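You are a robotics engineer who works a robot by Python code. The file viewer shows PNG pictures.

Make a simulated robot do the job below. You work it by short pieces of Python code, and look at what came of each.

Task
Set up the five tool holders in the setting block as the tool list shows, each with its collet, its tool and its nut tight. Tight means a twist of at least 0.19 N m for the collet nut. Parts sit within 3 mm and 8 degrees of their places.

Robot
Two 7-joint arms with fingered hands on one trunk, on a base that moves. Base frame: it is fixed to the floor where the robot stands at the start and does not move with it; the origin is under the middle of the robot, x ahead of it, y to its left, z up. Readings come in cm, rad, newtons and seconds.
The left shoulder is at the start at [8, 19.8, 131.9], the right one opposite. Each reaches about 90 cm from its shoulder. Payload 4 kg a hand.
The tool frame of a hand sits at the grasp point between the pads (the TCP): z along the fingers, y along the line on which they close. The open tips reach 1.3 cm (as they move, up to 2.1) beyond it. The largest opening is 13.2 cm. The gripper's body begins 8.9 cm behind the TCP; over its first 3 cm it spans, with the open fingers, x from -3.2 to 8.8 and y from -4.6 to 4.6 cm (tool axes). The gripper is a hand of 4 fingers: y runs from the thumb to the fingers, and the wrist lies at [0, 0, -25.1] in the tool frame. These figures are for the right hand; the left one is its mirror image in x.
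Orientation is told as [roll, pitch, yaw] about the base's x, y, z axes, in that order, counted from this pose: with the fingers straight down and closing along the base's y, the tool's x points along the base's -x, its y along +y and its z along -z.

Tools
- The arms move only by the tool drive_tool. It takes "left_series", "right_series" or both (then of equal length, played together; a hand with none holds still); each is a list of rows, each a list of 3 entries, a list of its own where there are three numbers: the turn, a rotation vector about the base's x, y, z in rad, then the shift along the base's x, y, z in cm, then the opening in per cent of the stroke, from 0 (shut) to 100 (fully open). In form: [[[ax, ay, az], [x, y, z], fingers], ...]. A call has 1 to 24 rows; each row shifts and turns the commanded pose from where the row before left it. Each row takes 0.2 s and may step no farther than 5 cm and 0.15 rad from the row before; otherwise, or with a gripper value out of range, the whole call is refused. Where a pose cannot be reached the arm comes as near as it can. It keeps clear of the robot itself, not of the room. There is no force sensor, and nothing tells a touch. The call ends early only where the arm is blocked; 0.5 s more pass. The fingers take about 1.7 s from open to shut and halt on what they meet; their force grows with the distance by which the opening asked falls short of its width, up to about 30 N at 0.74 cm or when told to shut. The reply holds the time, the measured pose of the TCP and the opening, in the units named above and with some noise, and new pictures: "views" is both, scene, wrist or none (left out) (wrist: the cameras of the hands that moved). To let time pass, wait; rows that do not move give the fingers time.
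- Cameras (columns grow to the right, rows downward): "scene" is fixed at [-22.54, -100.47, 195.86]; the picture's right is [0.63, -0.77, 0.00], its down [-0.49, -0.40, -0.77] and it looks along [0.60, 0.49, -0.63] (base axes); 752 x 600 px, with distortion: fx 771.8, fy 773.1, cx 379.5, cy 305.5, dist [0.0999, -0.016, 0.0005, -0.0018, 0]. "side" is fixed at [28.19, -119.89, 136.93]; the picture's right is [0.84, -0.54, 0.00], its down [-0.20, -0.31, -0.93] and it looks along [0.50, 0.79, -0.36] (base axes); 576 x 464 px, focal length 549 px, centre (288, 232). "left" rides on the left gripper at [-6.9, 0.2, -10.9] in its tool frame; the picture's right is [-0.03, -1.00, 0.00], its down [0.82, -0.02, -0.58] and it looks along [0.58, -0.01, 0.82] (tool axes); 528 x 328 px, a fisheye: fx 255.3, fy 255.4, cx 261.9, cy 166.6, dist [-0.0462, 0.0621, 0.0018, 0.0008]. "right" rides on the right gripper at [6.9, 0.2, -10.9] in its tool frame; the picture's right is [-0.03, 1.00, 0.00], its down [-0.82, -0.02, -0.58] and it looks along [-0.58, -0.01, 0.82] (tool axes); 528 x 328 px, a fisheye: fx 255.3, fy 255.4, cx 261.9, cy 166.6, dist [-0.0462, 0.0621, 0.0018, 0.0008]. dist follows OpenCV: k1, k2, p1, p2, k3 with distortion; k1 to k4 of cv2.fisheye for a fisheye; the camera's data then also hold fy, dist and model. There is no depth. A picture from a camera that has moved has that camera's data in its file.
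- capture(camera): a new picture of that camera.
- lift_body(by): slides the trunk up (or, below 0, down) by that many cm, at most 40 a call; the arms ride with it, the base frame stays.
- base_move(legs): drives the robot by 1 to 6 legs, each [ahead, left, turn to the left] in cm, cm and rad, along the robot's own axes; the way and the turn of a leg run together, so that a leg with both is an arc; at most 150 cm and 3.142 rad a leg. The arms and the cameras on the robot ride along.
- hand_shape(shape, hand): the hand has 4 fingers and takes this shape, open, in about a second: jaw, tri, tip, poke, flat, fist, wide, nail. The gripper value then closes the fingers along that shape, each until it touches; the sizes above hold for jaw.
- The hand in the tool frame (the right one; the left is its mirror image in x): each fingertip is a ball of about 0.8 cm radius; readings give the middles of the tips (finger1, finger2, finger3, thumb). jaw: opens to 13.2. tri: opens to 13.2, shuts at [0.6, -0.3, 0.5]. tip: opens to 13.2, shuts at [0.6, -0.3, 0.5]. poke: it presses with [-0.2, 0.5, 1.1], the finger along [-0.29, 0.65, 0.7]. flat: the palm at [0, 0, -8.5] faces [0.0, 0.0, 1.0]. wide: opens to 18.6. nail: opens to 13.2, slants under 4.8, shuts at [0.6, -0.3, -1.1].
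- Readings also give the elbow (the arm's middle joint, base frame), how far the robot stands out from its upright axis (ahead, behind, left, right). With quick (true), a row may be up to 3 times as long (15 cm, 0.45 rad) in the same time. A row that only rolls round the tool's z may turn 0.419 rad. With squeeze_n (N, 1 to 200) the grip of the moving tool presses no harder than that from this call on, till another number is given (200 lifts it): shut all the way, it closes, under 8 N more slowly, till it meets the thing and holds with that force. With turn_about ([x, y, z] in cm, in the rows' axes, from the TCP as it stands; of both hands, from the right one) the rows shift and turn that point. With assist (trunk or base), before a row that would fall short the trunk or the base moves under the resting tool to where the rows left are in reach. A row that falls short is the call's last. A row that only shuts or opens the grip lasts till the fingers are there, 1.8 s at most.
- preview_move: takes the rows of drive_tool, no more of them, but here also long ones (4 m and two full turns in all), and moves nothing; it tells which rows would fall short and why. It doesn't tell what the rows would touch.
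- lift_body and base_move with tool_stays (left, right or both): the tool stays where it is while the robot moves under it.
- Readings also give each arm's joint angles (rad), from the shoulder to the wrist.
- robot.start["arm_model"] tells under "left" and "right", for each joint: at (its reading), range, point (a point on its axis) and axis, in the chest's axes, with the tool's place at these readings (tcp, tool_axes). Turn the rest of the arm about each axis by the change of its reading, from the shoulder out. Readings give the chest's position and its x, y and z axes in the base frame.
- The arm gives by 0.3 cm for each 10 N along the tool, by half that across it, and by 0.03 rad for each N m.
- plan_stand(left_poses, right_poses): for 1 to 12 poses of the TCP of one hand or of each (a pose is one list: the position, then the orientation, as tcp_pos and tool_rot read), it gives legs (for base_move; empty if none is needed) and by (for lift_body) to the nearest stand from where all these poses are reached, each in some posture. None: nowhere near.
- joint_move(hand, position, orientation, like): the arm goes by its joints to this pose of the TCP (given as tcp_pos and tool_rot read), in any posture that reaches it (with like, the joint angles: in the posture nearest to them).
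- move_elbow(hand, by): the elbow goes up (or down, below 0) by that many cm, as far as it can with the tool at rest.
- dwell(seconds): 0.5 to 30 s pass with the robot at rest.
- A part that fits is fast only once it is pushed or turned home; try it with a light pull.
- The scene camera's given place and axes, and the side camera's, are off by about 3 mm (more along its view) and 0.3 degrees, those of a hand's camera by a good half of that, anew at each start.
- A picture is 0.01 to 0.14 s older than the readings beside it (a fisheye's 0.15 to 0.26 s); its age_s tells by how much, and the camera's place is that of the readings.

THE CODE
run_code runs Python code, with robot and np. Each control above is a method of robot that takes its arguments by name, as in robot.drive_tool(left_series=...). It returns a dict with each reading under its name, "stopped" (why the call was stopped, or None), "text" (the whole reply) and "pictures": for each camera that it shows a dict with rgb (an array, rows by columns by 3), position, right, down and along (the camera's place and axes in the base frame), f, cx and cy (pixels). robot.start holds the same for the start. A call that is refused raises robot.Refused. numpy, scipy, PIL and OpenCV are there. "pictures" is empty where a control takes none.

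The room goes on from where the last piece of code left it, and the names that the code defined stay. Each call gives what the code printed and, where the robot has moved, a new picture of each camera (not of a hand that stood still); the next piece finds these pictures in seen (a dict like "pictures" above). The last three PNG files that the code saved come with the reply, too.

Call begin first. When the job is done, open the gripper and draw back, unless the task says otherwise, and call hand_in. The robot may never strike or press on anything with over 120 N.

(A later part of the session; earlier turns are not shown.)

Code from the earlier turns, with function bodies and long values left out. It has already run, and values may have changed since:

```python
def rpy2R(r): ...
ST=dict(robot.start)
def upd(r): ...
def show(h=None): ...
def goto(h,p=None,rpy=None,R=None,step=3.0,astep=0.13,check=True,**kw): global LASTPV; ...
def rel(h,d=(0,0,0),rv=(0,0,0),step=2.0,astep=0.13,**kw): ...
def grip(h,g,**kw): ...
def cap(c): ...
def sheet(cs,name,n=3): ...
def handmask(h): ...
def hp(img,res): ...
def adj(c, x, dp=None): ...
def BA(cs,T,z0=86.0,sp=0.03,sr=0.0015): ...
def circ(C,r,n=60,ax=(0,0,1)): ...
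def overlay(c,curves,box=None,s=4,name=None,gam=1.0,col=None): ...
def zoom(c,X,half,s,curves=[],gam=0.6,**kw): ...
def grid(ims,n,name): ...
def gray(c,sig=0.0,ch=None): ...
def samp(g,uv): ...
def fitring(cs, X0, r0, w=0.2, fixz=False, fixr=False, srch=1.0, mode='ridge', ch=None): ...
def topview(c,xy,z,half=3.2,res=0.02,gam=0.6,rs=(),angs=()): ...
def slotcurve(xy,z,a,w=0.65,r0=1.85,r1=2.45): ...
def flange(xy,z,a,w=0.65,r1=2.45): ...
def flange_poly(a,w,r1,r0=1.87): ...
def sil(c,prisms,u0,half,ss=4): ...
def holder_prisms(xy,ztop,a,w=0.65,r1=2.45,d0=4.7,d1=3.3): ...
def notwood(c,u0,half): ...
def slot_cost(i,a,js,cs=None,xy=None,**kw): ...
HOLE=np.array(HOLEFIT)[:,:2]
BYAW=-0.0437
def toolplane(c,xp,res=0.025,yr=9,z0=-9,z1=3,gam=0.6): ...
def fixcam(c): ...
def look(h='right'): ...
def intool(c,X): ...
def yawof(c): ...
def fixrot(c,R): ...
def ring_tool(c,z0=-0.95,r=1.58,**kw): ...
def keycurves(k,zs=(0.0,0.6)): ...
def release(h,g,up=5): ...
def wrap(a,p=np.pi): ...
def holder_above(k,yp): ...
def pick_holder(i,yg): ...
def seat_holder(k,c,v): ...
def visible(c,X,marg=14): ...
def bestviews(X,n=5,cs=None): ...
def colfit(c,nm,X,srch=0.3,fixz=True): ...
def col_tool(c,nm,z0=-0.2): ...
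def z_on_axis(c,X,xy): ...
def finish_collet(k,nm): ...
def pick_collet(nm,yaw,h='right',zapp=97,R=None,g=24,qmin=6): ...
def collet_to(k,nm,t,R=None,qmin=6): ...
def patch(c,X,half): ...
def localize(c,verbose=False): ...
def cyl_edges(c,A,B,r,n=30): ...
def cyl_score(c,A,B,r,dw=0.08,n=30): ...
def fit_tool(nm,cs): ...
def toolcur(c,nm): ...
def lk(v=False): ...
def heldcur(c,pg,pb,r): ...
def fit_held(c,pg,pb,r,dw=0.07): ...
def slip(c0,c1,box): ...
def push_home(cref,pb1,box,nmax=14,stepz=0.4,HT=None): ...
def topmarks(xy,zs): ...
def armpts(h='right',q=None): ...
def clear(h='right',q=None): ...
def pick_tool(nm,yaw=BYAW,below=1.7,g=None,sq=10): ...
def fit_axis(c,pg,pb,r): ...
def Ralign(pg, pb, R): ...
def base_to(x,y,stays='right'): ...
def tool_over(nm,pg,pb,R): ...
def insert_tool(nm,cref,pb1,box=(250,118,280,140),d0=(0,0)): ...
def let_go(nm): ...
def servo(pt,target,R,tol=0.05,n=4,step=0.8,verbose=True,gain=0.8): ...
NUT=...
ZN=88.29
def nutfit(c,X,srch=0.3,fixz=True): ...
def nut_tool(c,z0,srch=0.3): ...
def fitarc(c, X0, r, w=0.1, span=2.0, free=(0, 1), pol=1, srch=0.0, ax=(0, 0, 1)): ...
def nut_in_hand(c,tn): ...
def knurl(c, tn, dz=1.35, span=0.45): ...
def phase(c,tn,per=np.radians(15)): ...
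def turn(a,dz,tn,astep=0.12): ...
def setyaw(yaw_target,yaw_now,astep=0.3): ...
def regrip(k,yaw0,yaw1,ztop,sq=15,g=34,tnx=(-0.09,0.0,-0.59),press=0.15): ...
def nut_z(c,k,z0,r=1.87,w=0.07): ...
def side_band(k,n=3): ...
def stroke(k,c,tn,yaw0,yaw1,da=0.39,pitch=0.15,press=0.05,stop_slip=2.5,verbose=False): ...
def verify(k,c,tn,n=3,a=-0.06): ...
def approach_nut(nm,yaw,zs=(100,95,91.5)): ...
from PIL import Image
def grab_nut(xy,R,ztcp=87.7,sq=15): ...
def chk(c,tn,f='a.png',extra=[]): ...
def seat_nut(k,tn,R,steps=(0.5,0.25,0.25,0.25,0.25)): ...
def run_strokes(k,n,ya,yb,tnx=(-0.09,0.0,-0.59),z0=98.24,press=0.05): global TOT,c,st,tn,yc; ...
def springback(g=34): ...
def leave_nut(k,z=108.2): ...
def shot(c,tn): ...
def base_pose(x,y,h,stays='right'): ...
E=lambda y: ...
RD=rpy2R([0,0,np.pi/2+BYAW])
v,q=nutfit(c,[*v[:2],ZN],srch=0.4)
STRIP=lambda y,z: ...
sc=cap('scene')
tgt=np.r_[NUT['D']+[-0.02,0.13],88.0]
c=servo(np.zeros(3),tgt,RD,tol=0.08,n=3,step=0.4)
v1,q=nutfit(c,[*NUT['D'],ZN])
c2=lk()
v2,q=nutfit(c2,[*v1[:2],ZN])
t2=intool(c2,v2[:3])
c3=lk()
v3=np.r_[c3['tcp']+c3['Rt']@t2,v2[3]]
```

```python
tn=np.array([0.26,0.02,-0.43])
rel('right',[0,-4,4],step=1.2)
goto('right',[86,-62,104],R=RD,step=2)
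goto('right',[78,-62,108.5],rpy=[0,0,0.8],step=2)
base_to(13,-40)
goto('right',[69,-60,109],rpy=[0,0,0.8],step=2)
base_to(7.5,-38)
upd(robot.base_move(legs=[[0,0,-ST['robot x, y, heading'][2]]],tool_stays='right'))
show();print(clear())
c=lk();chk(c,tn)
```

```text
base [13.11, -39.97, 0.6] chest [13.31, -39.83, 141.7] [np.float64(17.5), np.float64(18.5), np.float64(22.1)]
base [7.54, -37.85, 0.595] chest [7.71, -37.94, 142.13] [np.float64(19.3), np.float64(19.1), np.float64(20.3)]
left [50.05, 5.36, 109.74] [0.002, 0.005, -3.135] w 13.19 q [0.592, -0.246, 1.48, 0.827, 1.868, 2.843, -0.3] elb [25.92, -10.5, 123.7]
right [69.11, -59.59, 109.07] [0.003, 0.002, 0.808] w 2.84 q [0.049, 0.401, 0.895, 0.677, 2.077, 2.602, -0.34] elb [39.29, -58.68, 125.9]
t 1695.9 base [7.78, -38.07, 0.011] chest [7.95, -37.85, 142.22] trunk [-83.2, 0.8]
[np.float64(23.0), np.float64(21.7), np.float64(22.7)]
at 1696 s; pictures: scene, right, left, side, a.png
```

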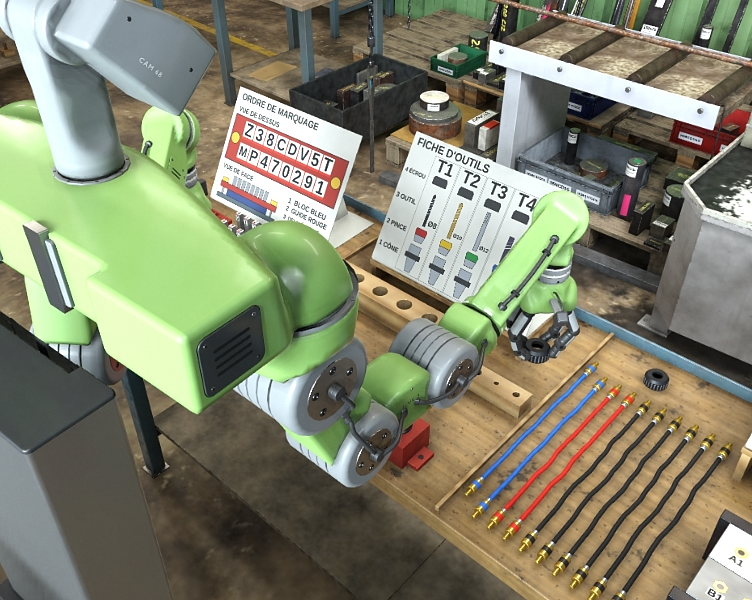

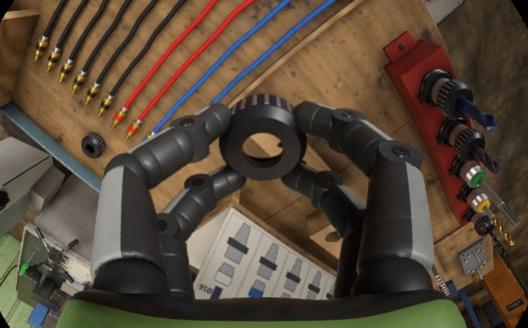

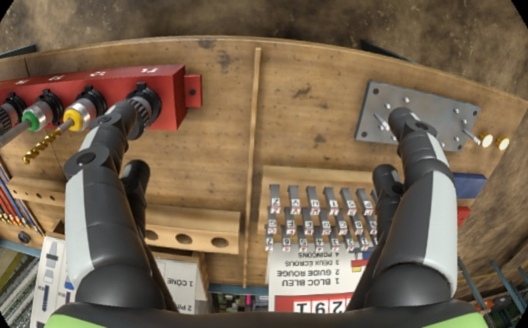

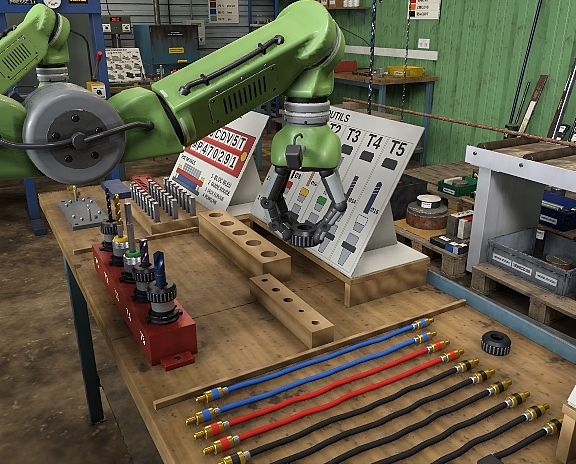

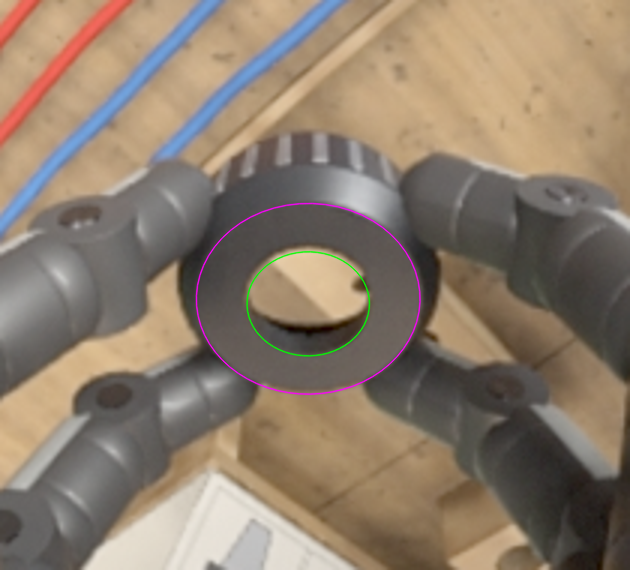

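```python
k=1;R=rpy2R([0,0,0.8]);tn=np.array([0.28,0.01,-0.42])
base_to(6,3.5,stays=None);show('right')
goto('right',[62,HOLE[k][1],108.9],R=R,step=2)
goto('right',[*HOLE[k],108.9],R=R,step=1.5);ims=[]
for z in (108.8,107.2,105.4):
    c=servo(tn,np.r_[HOLE[k],z],R,step=0.6,tol=0.08);ims.append(shot(c,tn));print(clear(),ST['right_grip_width'])
grid(ims,4,'a.png')
```

```text
base [5.84, 3.79, 0.007] chest [6.15, 3.89, 142.21] [np.float64(18.6), np.float64(15.0), np.float64(16.0)]
right [67.3, -17.84, 109.08] [0.001, 0.002, 0.808] w 2.84 q [0.049, 0.401, 0.895, 0.677, 2.077, 2.602, -0.34] elb [37.58, -16.93, 125.57]
t 1699.8 base [5.84, 3.79, 0.007] chest [6.15, 3.89, 142.21] trunk [-83.2, 0.8]
 servo e [ 0.16  0.   -0.88] rv [ 0.87 -2.7  -0.23] n 33
 servo e [0.02 0.11 0.23] rv [ 0.15 -2.86  1.57] n 44
 servo e [-0.03  0.13  0.14] rv [ 0.1  -2.99  0.71] n 43
 servo e [ 0.03 -0.03 -0.04] rv [-0.03 -2.49  1.13] n 42
[np.float64(26.6), np.float64(20.1), np.float64(19.6)] 2.83
 servo e [ 0.03 -0.02 -1.64] rv [-0.14 -2.36  1.28] n 42
 servo e [-0.04  0.   -0.16] rv [ 0.46 -2.76  1.16] n 49
[np.float64(26.1), np.float64(19.2), np.float64(18.4)] 2.83
 servo e [-0.09  0.   -1.93] rv [ 0.68 -2.95  0.23] n 48
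 servo e [-0.03  0.02  0.19] rv [-0.01 -2.56  1.29] n 66
[np.float64(26.0), np.float64(18.6), np.float64(16.9)] 2.82
at 1714 s; pictures: scene, right, left, side, a.png
```

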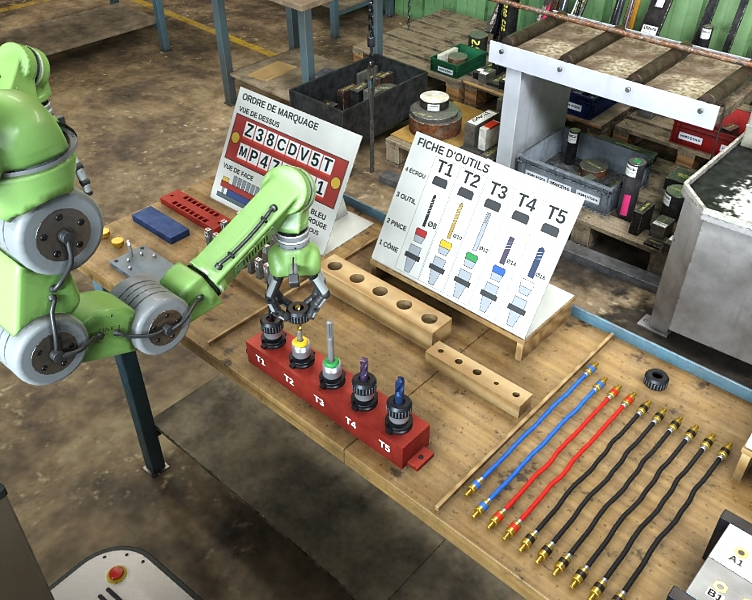

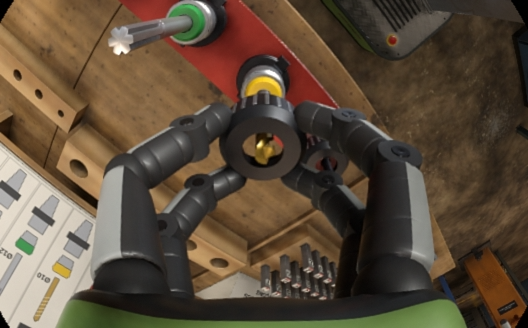

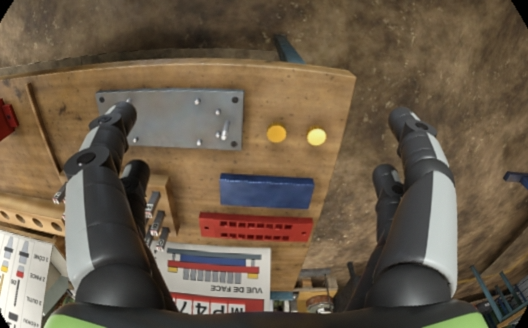

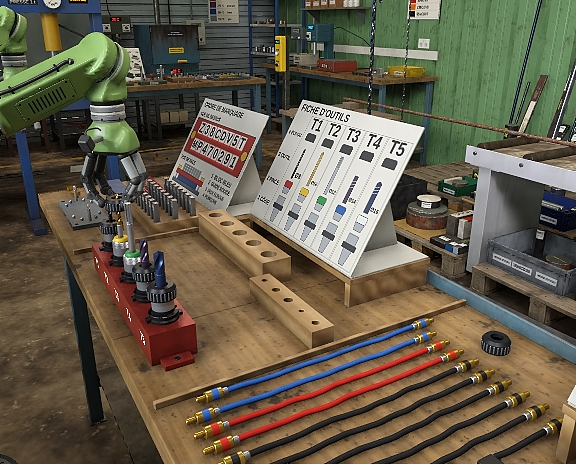

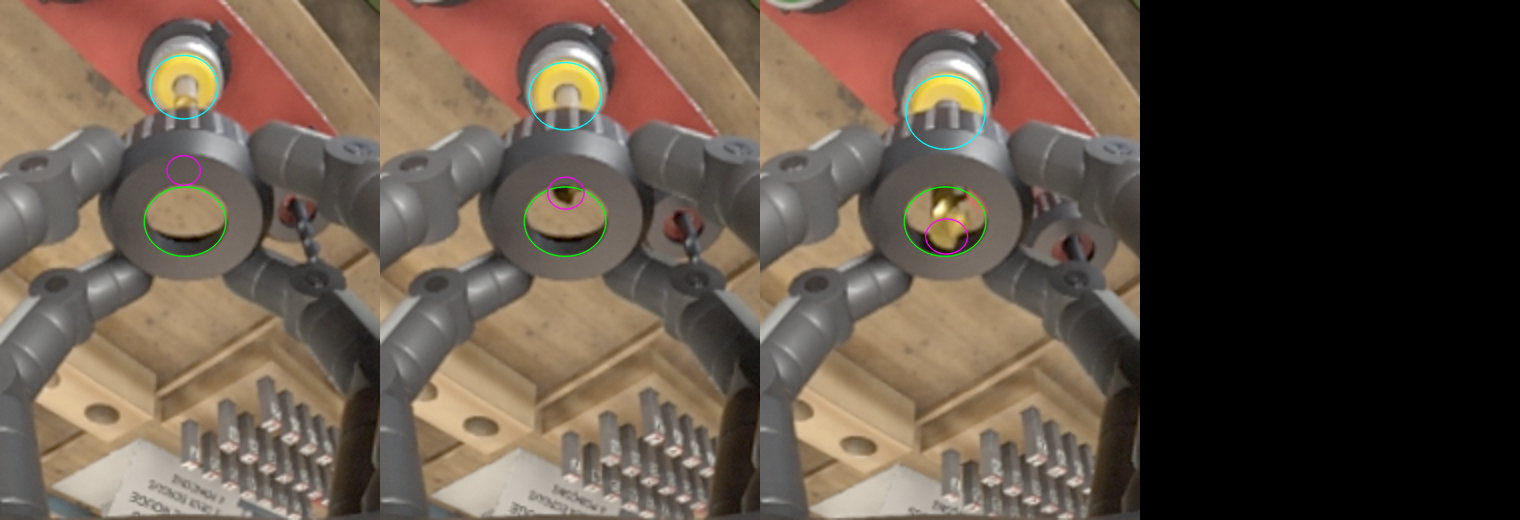

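```python
for z in (102,99.5):
    c=servo(tn,np.r_[HOLE[k],z],R,step=0.6)
c=seat_nut(k,tn,R,steps=(0.5,0.3,0.25,0.2,0.15))
```

```text
servo e [-0.03  0.02 -3.2 ] rv [-0.1  -2.88  1.11] n 67
 servo e [-0.05 -0.   -0.26] rv [-0.33 -2.87  0.72] n 63
 servo e [ 0.05 -0.06  0.24] rv [-0.36 -3.19  0.72] n 60
 servo e [0.03 0.08 0.03] rv [ 0.13 -3.01  0.84] n 60
 servo e [ 0.03  0.08 -2.47] rv [ 0.27 -3.14  0.83] n 61
 servo e [-0.01 -0.07 -0.11] rv [ 0.19 -2.91  0.  ] n 47
 servo e [0.01 0.03 0.06] rv [ 0.07 -3.21  0.38] n 43
cmd 98.95 [ 54.07 -18.11  98.97] nutz 98.91 2.82 [0.37, 0.48, 0.42, 0.52] [-0.37 -2.78 -0.32]
cmd 98.65 [ 54.04 -18.01  98.72] nutz 98.76 2.82 [0.37, 0.48, 0.42, 0.52] [-0.27 -3.36  0.27]
cmd 98.40 [ 54.04 -18.02  98.35] nutz 98.37 2.82 [0.37, 0.48, 0.42, 0.52] [ 0.06 -1.78  0.26]
cmd 98.20 [ 54.04 -18.02  98.32] nutz 98.42 2.84 [0.37, 0.48, 0.42, 0.52] [ 0.53 -0.9   0.52]
cmd 98.05 [ 54.05 -18.03  98.32] nutz 98.40 2.86 [0.37, 0.48, 0.42, 0.52] [ 0.47 -0.15  0.28]
at 1732 s; pictures: scene, right, side, a.png
```

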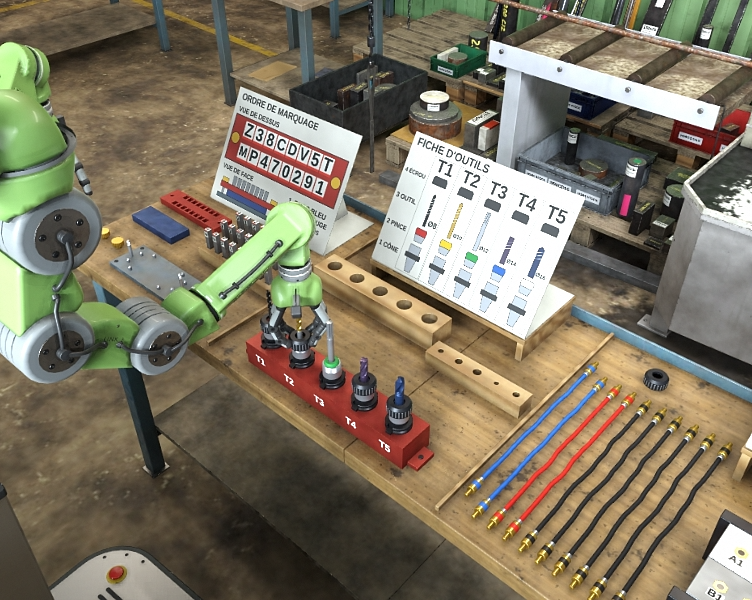

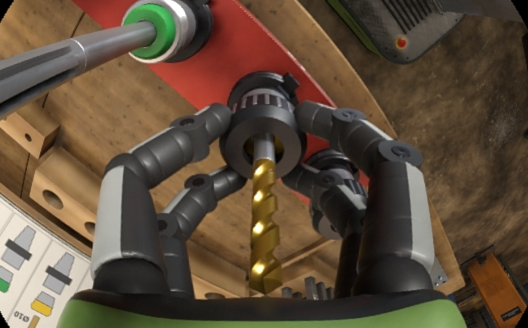

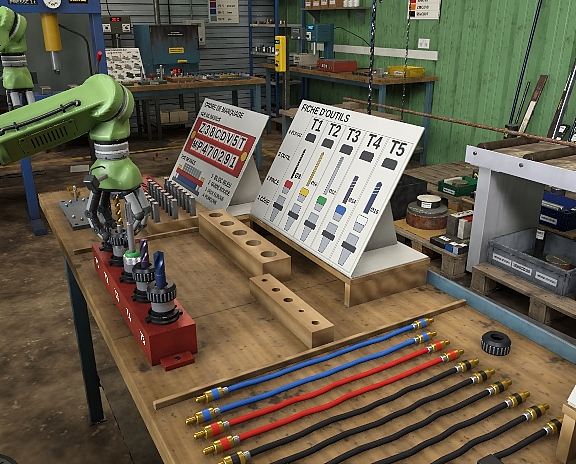

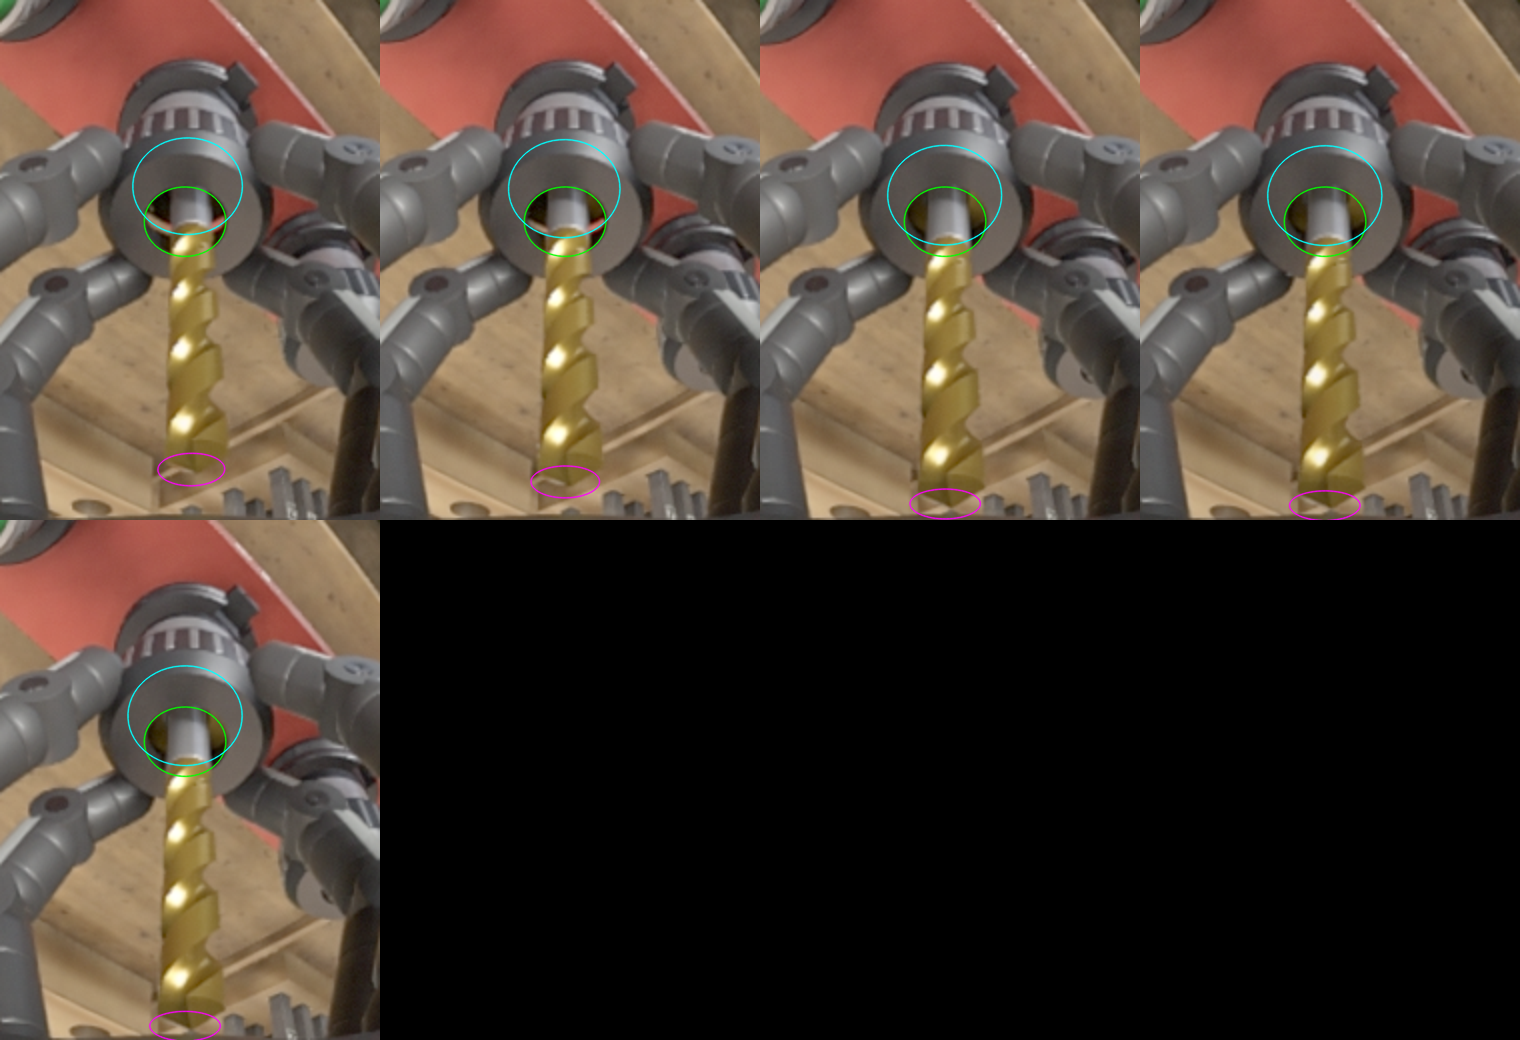

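```python
rel('right',[0,0,0.08]);c=lk()
c,yc,st=stroke(k,c,tn,0.8,-2.3,press=0);TOT=0.8-yc;print(np.degrees(TOT),ST['right_joint angles'])
rel('right',[0,0,0.15])
if not st: run_strokes(k,3,0.9,-2.3,tnx=(-0.05,0,-0.1),z0=98.3,press=0.0)
```

```text
yaw end -2.30 z [98.31 98.27] lag [-1, 0, 3, 6, 2, 6, 1, 0] dph [-0.1, -0.7, -0.5, -0.5, -0.2, -0.3, 0.1, 0.1] nutz 98.27 
177.61691649055518 [0.068, -0.003, 0.469, 1.552, 1.979, 2.714, 2.648]
regrip [ 54.04 -17.94  98.54] 2.73 [[1.77, 1.88, 0.42], [-1.8, 1.88, 0.39], [-1.76, -1.89, 0.37], [1.88, -1.91, 0.4]] q7 -0.293 [np.float64(25.5), np.float64(16.9), np.float64(11.8)] [23.88, -16.64, 117.62]
yaw end -2.30 z [98.57 98.53] lag [5, 3, 3, 0, 4, 1, 3, -1, 1] dph [-0.5, -0.3, -0.2, -0.2, -0.3, -0.1, 0.3, 0.0, 0.2] nutz 98.21 
total deg 361 expected z 98.15
regrip [ 54.1  -17.97  98.41] 2.78 [[1.89, 2.02, 0.45], [-1.9, 1.93, 0.43], [-1.78, -1.9, 0.35], [1.92, -1.75, 0.34]] q7 -0.279 [np.float64(25.6), np.float64(17.0), np.float64(11.8)] [23.81, -16.36, 118.03]
yaw end -2.30 z [98.36 98.37] lag [2, 0, 4, 1, 3, 4, 2, 3, -1] dph [-0.1, -0.7, -1.0, -0.3, -0.7, -0.6, -0.3, -0.3, 0.4] nutz 98.11 
total deg 544 expected z 98.07
regrip [ 54.07 -18.04  97.98] 2.62 [[1.79, 2.09, 0.42], [-1.8, 2.11, 0.53], [-1.82, -2.1, 0.35], [1.91, -1.9, 0.48]] q7 -0.271 [np.float64(25.7), np.float64(17.0), np.float64(11.5)] [23.84, -16.68, 117.89]
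yaw end -2.30 z [98.01 98.33] lag [-1, -5, -1, -5, -6, -5, -4, -5, -3] dph [-0.2, 0.6, -0.4, 0.1, -0.2, -0.4, -0.2, -0.0, 0.2] nutz 98.01 
total deg 728 expected z 98.00
at 1820 s; pictures: scene, right, side, d.png
```

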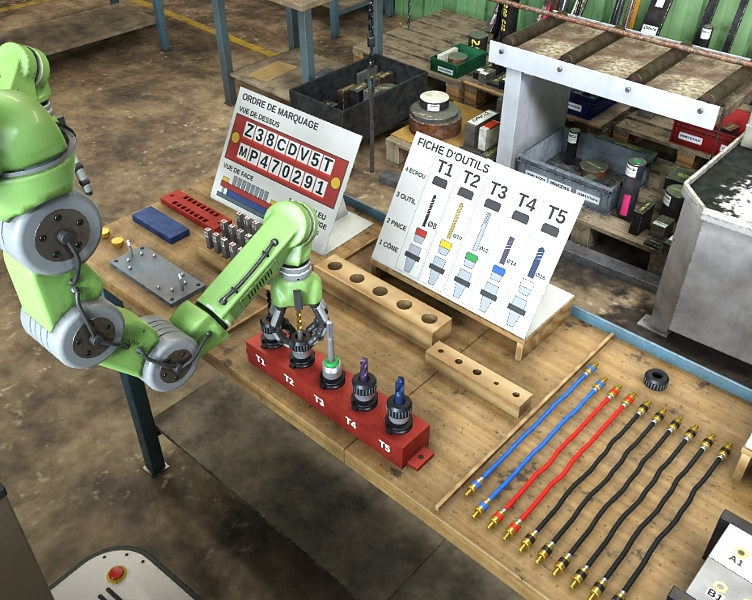

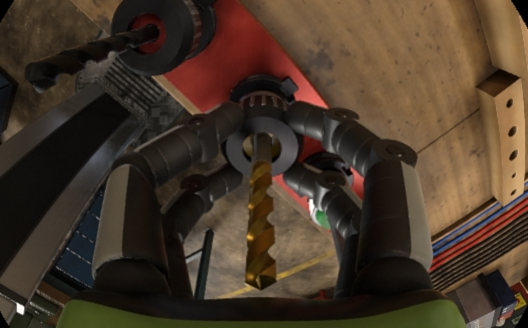

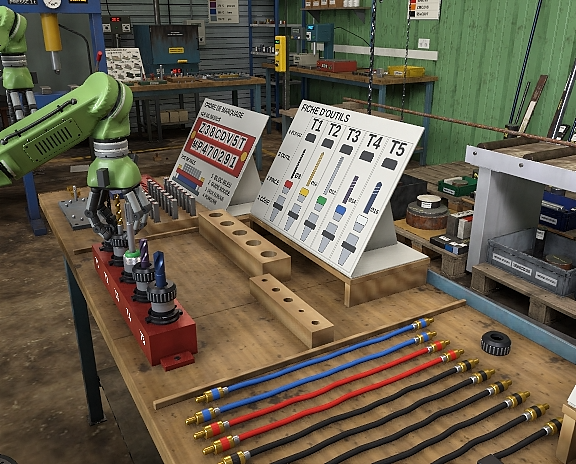

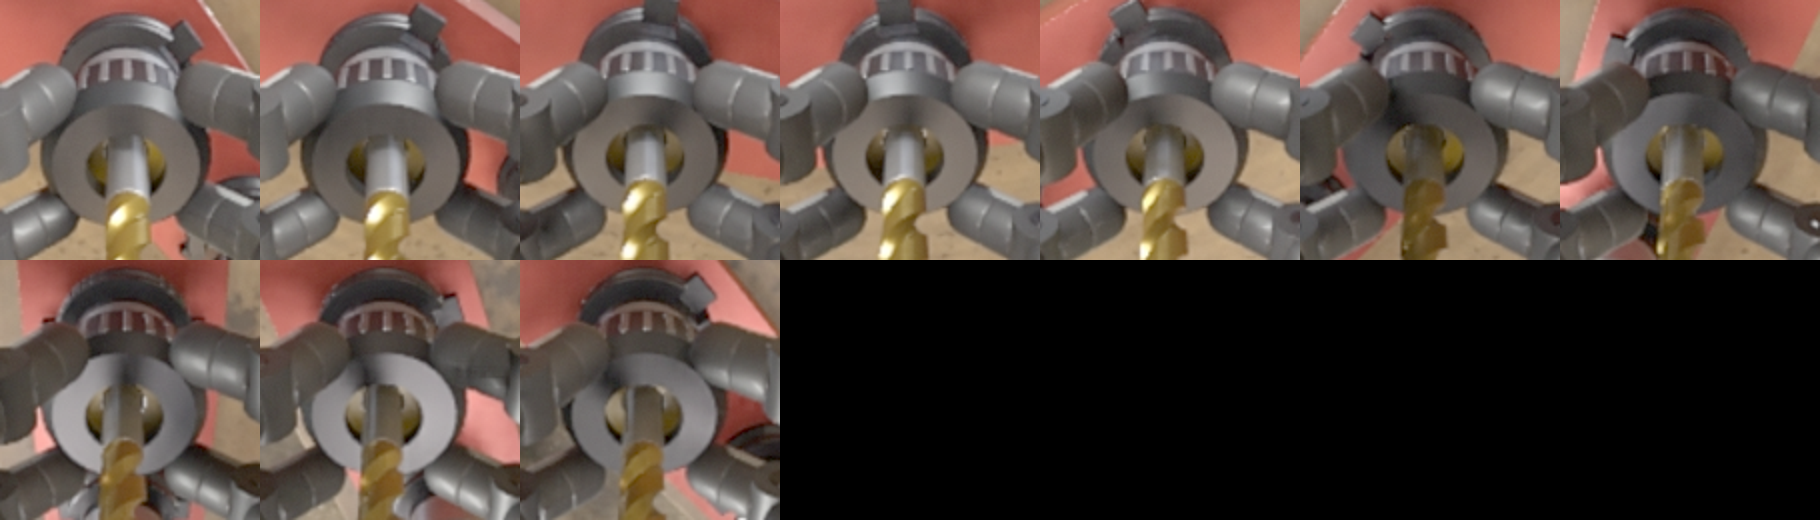

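```python
run_strokes(k,5,0.9,-2.3,tnx=(-0.05,0,-0.1),z0=98.3,press=0.0)
```

```text
regrip [ 53.99 -17.98  97.89] 2.81 [[1.77, 1.98, 0.6], [-1.76, 2.12, 0.43], [-1.8, -2.2, 0.35], [1.93, -1.98, 0.49]] q7 -0.279 [np.float64(25.6), np.float64(16.9), np.float64(11.3)] [23.35, -16.66, 117.36]
yaw end -2.30 z [97.91 97.97] lag [0, 4, 5, 6, 5, 7, 6, 2, 2] dph [-0.5, 0.1, -0.5, -0.3, -0.5, -0.0, -0.8, 0.5, 0.1] nutz 97.93 
total deg 911 expected z 97.92
regrip [ 54.02 -18.05  97.89] 2.66 [[1.8, 2.0, 0.57], [-1.77, 2.21, 0.5], [-1.77, -2.19, 0.51], [1.85, -1.92, 0.5]] q7 -0.276 [np.float64(25.5), np.float64(16.8), np.float64(11.2)] [23.66, -16.27, 117.46]
yaw end -2.30 z [97.97 98.15] lag [1, 1, 5, 1, 3, 4, 1, 4, 3] dph [-0.6, -0.7, -0.7, -0.2, -0.4, -0.1, -0.2, -0.1, 0.2] nutz 97.83 
total deg 1094 expected z 97.84
regrip [ 54.04 -18.03  97.86] 2.78 [[1.78, 2.02, 0.54], [-1.72, 2.08, 0.52], [-1.83, -2.18, 0.51], [1.96, -1.9, 0.49]] q7 -0.276 [np.float64(25.6), np.float64(16.9), np.float64(11.4)] [23.83, -16.4, 117.51]
yaw end 0.54 z [98.12 98.12] lag [7] dph [-3.0] nutz 98.00 STALL
total deg 1115 expected z 97.84
at 1884 s; pictures: scene, right, side, d.png
```

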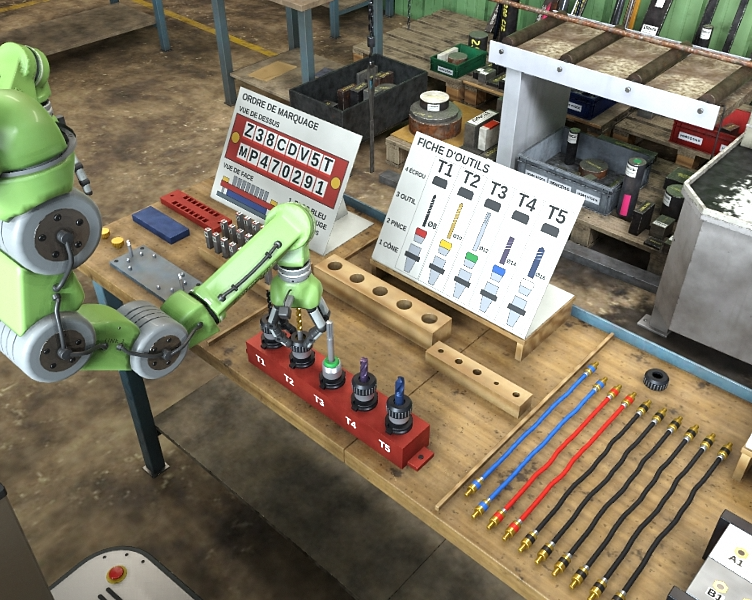

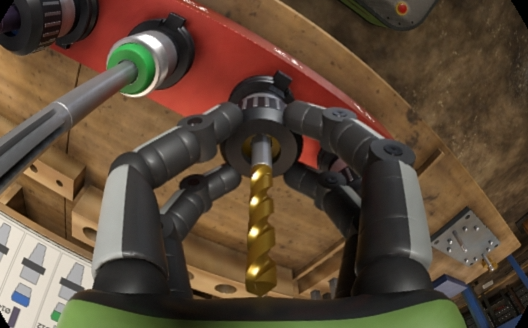

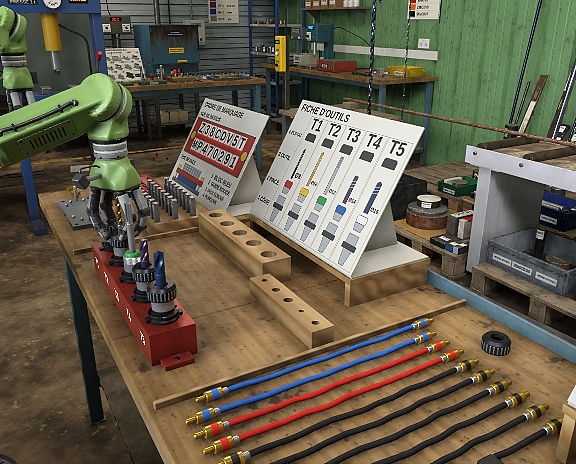

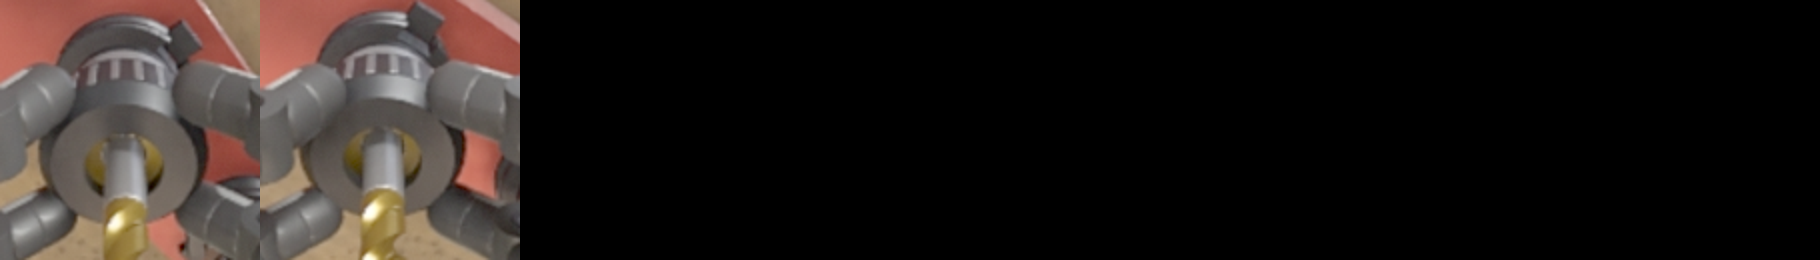

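```python
c=verify(k,c,tn,n=2);yc-=0.12;TOT+=0.12
y0=yc;c,yc,st=stroke(k,c,tn,y0,-2.3,press=0);TOT+=y0-yc;print(np.degrees(TOT))
if not st: run_strokes(k,3,0.9,-2.3,tnx=(-0.05,0,-0.1),z0=98.3,press=0.0)
```

```text
hand turned -3.5 deg, ribs shifted in hand -0.1 deg 2.66 [[1.77, 1.81, 0.37], [-1.81, 1.87, 0.43], [-1.82, -1.99, 0.37], [1.87, -1.73, 0.34]]
hand turned -3.5 deg, ribs shifted in hand -0.2 deg 2.57 [[1.76, 1.83, 0.35], [-1.81, 1.87, 0.43], [-1.82, -1.99, 0.37], [1.87, -1.73, 0.34]]
yaw end -2.30 z [98.09 98.08] lag [-3, -2, -1, -4, 2, -5, -3] dph [0.1, -0.3, -0.3, -0.6, -0.2, 0.2, 0.3] nutz 97.76 
1277.6958831417357
regrip [ 53.98 -18.01  97.71] 2.89 [[1.8, 1.99, 0.36], [-1.79, 2.23, 0.53], [-1.86, -2.33, 0.5], [1.98, -2.01, 0.41]] q7 -0.271 [np.float64(25.7), np.float64(16.9), np.float64(11.2)] [23.72, -16.75, 117.83]
yaw end -2.30 z [97.75 98.01] lag [3, 1, 6, 3, 7, 6, 3, 2, 3] dph [-0.9, -0.9, -0.8, -0.6, -0.2, -0.1, 0.2, -0.4, 0.4] nutz 97.67 
total deg 1461 expected z 97.69
regrip [ 54.03 -18.08  97.6 ] 2.72 [[1.81, 2.03, 0.57], [-1.82, 2.21, 0.55], [-1.79, -2.16, 0.44], [1.99, -1.87, 0.36]] q7 -0.265 [np.float64(25.5), np.float64(16.7), np.float64(11.1)] [23.16, -16.62, 117.69]
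yaw end -1.94 z [97.59 97.78] lag [6, 4, 8, 4, 10, 12, 13, 13] dph [-0.4, -0.4, -0.5, -0.9, -1.0, -1.1, -2.1, -3.0] nutz 97.70 STALL
total deg 1624 expected z 97.62
at 1946 s; pictures: scene, right, side, d.png
```

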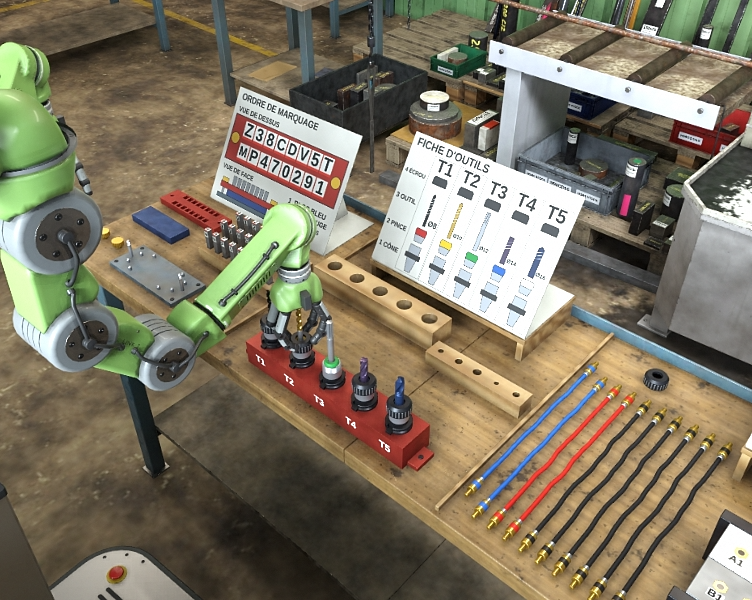

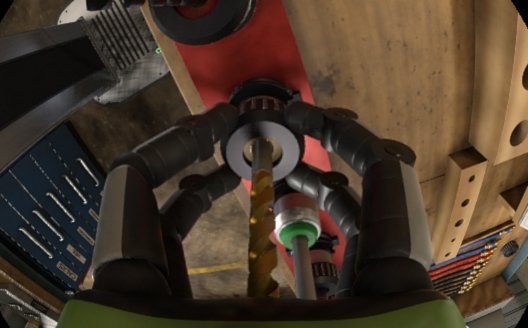

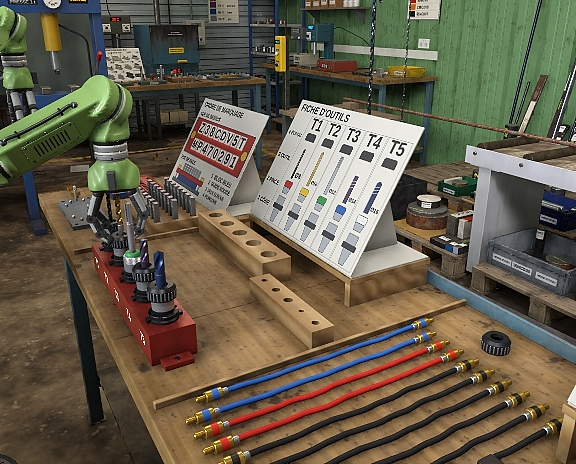

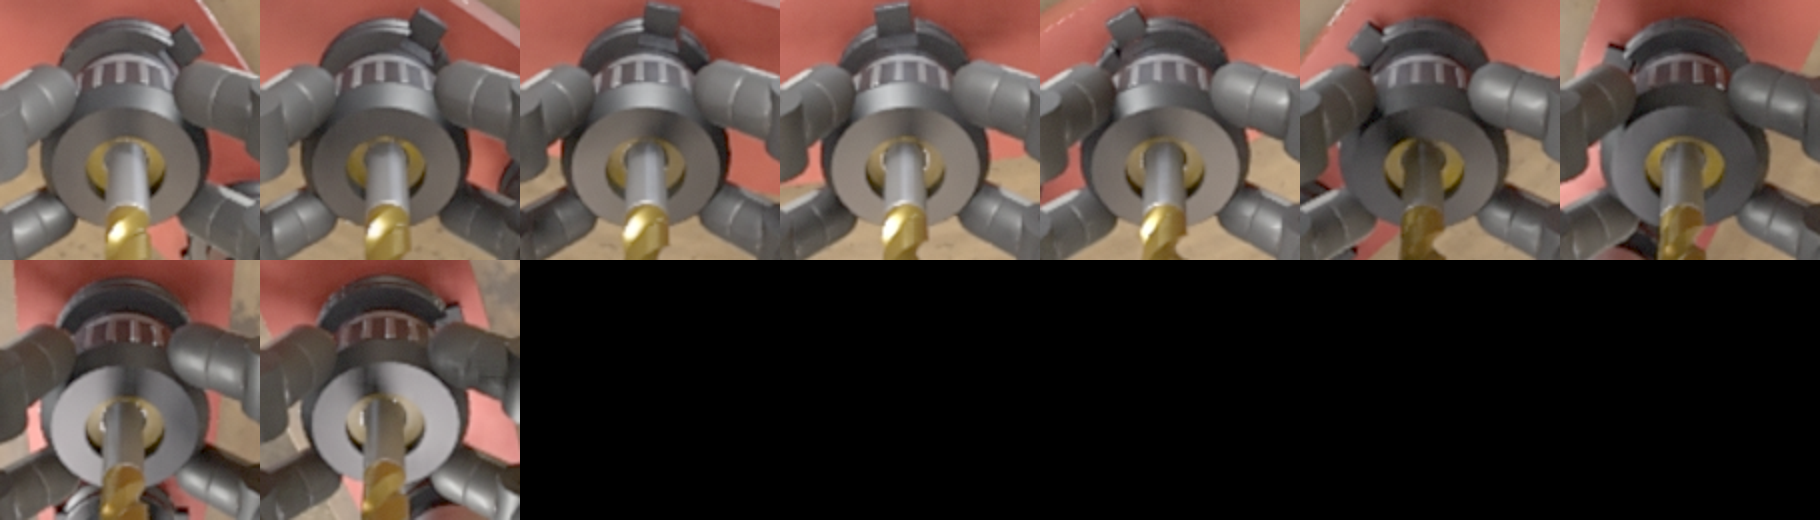

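```python
c=verify(k,c,tn,n=5);yc-=0.3;print(c['tcp'])
springback()
c,tn=regrip(k,yc,0.6,97.65,tnx=(-0.05,0,-0.1));yc=0.6
c=verify(k,c,tn,n=6);yc-=0.36;print(c['tcp'])
springback()
```

```text
hand turned -3.2 deg, ribs shifted in hand -2.8 deg 2.58 [[1.83, 1.93, 0.46], [-1.81, 2.03, 0.41], [-1.85, -2.05, 0.36], [1.93, -1.75, 0.47]]
hand turned -3.4 deg, ribs shifted in hand -0.4 deg 2.58 [[1.83, 1.93, 0.46], [-1.81, 2.03, 0.41], [-1.85, -2.05, 0.36], [1.93, -1.75, 0.47]]
hand turned -3.3 deg, ribs shifted in hand 0.1 deg 2.58 [[1.83, 1.93, 0.46], [-1.81, 2.03, 0.41], [-1.85, -2.05, 0.36], [1.93, -1.75, 0.47]]
hand turned -3.4 deg, ribs shifted in hand -0.2 deg 2.59 [[1.83, 1.93, 0.46], [-1.81, 2.03, 0.41], [-1.85, -2.05, 0.36], [1.93, -1.75, 0.47]]
hand turned -3.7 deg, ribs shifted in hand -3.8 deg 2.5 [[1.81, 1.78, 0.49], [-1.81, 2.03, 0.41], [-1.85, -2.05, 0.36], [1.87, -1.6, 0.37]]
[ 54.28 -17.89  97.88]
spring-back -15.5 mrad -> 0.52 N m reading -2.229 -2.246
regrip [ 54.07 -18.05  97.61] 2.81 [[1.86, 2.08, 0.52], [-1.73, 2.22, 0.46], [-1.85, -2.11, 0.37], [1.9, -1.9, 0.51]] q7 0.014 [np.float64(25.3), np.float64(16.6), np.float64(11.0)] [23.72, -16.83, 117.09]
hand turned -3.2 deg, ribs shifted in hand -3.3 deg 2.57 [[1.75, 2.04, 0.56], [-1.87, 1.96, 0.42], [-1.75, -1.98, 0.35], [1.93, -1.55, 0.25]]
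hand turned -3.0 deg, ribs shifted in hand -3.6 deg 2.56 [[1.82, 1.86, 0.49], [-1.87, 1.96, 0.42], [-1.78, -2.02, 0.38], [1.87, -1.53, 0.33]]
hand turned -3.6 deg, ribs shifted in hand -3.3 deg 2.57 [[1.82, 1.86, 0.49], [-1.87, 1.96, 0.42], [-1.78, -2.02, 0.38], [1.87, -1.53, 0.33]]
hand turned -3.0 deg, ribs shifted in hand -3.4 deg 2.57 [[1.82, 1.86, 0.49], [-1.77, 1.95, 0.42], [-1.78, -2.02, 0.38], [1.91, -1.65, 0.27]]
hand turned -3.5 deg, ribs shifted in hand -3.4 deg 2.57 [[1.82, 1.86, 0.49], [-1.77, 1.95, 0.42], [-1.78, -2.02, 0.38], [1.86, -1.73, 0.33]]
hand turned -3.2 deg, ribs shifted in hand -3.5 deg 2.55 [[1.83, 1.75, 0.49], [-1.77, 1.95, 0.42], [-1.82, -2.01, 0.56], [1.9, -1.55, 0.31]]
[ 54.02 -17.93  97.92]
spring-back -20.7 mrad -> 0.69 N m reading 0.262 0.242
at 1975 s; pictures: scene, right, side
```

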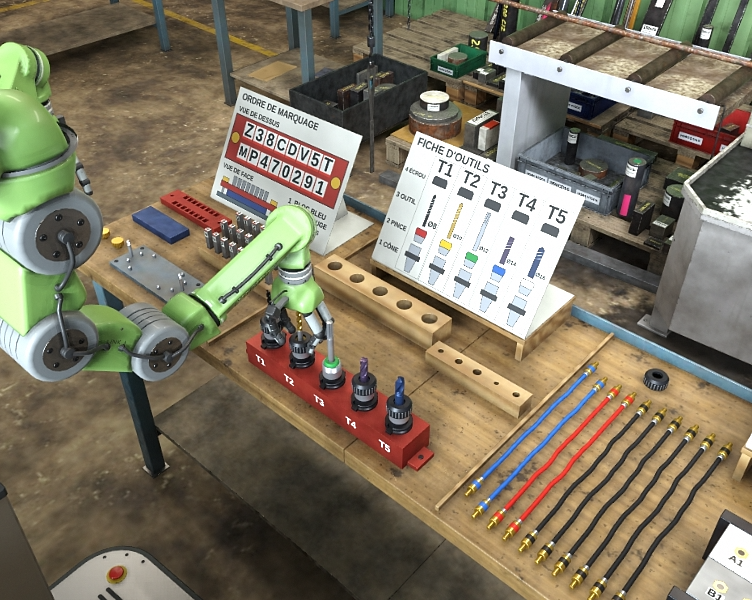

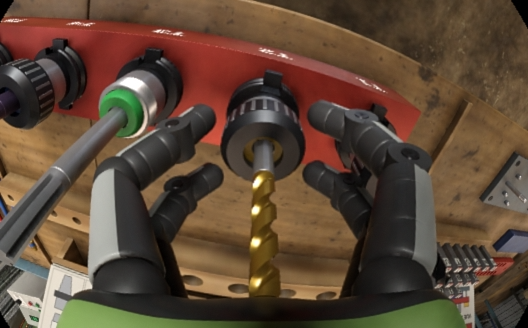

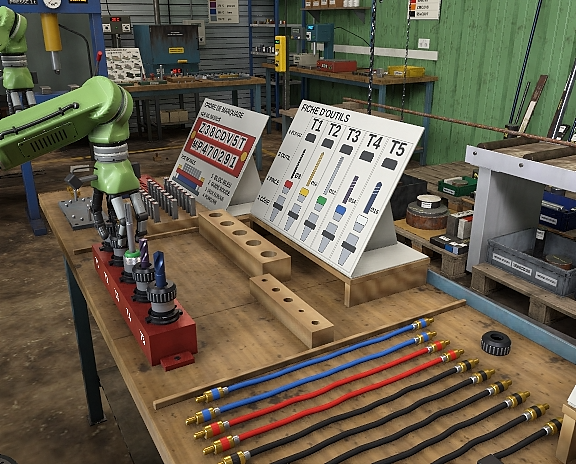

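```python
leave_nut(1,z=109)
goto('right',[64,-18,109.2],rpy=[0,0,0.8],step=2)
base_to(7,-38,stays=None)
upd(robot.base_move(legs=[[0,0,0.5]],tool_stays='right'))
goto('right',[72,-66,106],rpy=[0,0,0.8],step=2)
show();print(clear())
ps=robot.plan_stand(right_poses=[[98.5,-72.7,88,0,0,0],[98.5,-72.7,100,0,0,0]]);print(ps['text'])
```

```text
up [ 54.03 -18.01 109.1 ] [6.01, 3.74, 142.79]
base [6.91, -38.27, 0.013] chest [7.52, -37.95, 142.87] [np.float64(24.8), np.float64(22.3), np.float64(23.3)]
goto err [-0.12  0.29 -0.01]
left [23.66, 19.83, 109.73] [0.0, 0.002, -2.635] w 13.19 q [0.592, -0.241, 1.44, 0.855, 1.881, 2.829, -0.286] elb [10.34, -5.55, 123.96]
right [71.88, -65.71, 105.99] [-0.003, 0.001, 0.803] w 4.54 q [0.792, 0.183, 1.038, 0.702, 2.168, 2.484, -0.489] elb [43.18, -57.47, 124.08]
t 1991.0 base [7.36, -38.58, 0.508] chest [7.39, -38.36, 142.93] trunk [-83.1, 0.9]
[np.float64(19.8), np.float64(20.2), np.float64(21.7)]
legs: [[0.0, -30.0, 0.0], [0.0, 0.0, 0.524]]
by: -20.0
at 1991 s; pictures: scene, right, left, side
```

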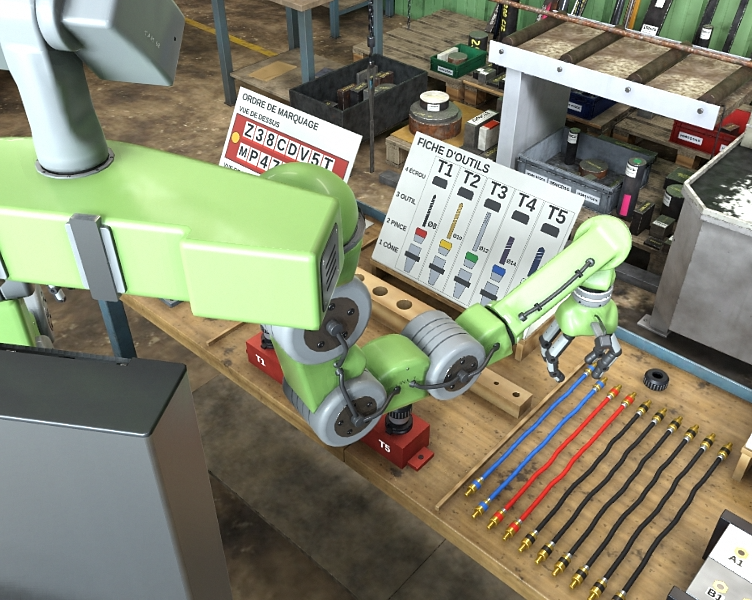

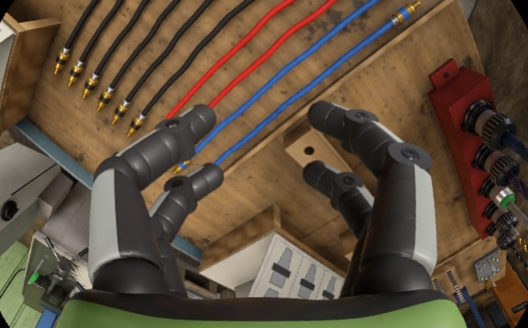

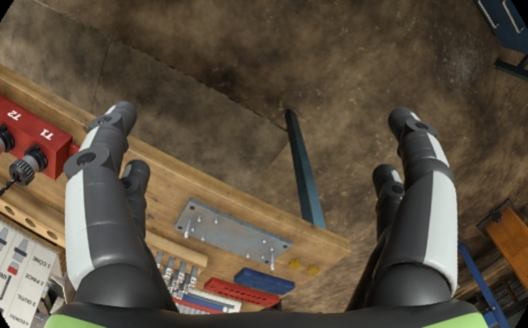

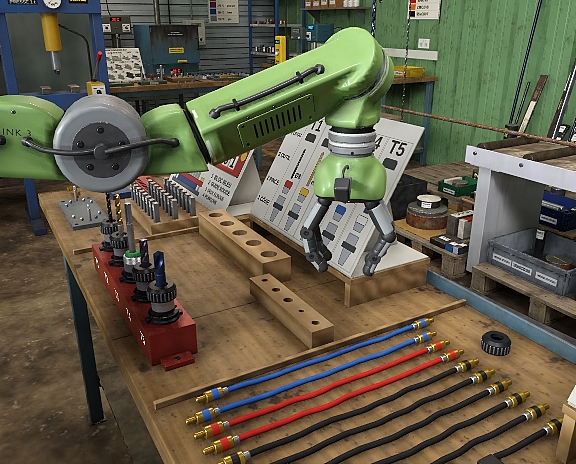

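```python
base_to(9,-52)
goto('right',[76,-74,105],rpy=[0,0,0.8],step=2)
base_to(11,-64)
goto('right',[81,-74,104],rpy=[0,0,0.8],step=2)
upd(robot.base_move(legs=[[0,0,1.0-ST['robot x, y, heading'][2]]],tool_stays='right'))
goto('right',[87,-73,103],rpy=[0,0,0.8],step=2)
base_to(21,-65)
goto('right',[94,-72.7,101],rpy=[0,0,0.0],step=2)
show();print(clear())
c=lk(True);v,q=nutfit(c,[*NUT['E'],ZN],srch=0.6);print(v,q)
overlay(c,[circ(v[:3],v[3]),circ(v[:3],1.87)],(0,0,528,328),2.5,'a.png',gam=0.7)
```

```text
base [8.63, -51.56, 0.513] chest [8.86, -51.51, 142.92] [np.float64(24.0), np.float64(23.4), np.float64(24.4)]
base [11.13, -64.31, 0.509] chest [11.27, -63.98, 142.97] [np.float64(31.4), np.float64(31.4), np.float64(32.5)]
base [21.12, -64.66, 1.0] chest [21.2, -64.76, 141.9] [np.float64(24.7), np.float64(25.7), np.float64(30.8)]
left [8.34, -5.66, 109.75] [0.0, 0.003, -2.144] w 13.19 q [0.592, -0.243, 1.527, 0.782, 1.848, 2.864, -0.319] elb [8.52, -34.22, 123.55]
right [93.95, -72.78, 100.91] [-0.001, 0.002, -0.003] w 4.54 q [1.08, 0.382, 0.555, 0.998, 2.149, 2.512, 0.503] elb [63.98, -70.56, 118.51]
t 2012.0 base [21.12, -64.66, 1.0] chest [21.52, -64.76, 141.18] trunk [-82.0, 2.0]
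[np.float64(25.6), np.float64(27.1), np.float64(33.6)]
localize: few 0
[ 98.53 -72.63  88.29   1.02] 15.237998962402344
at 2012 s; pictures: scene, right, left, side, a.png
```

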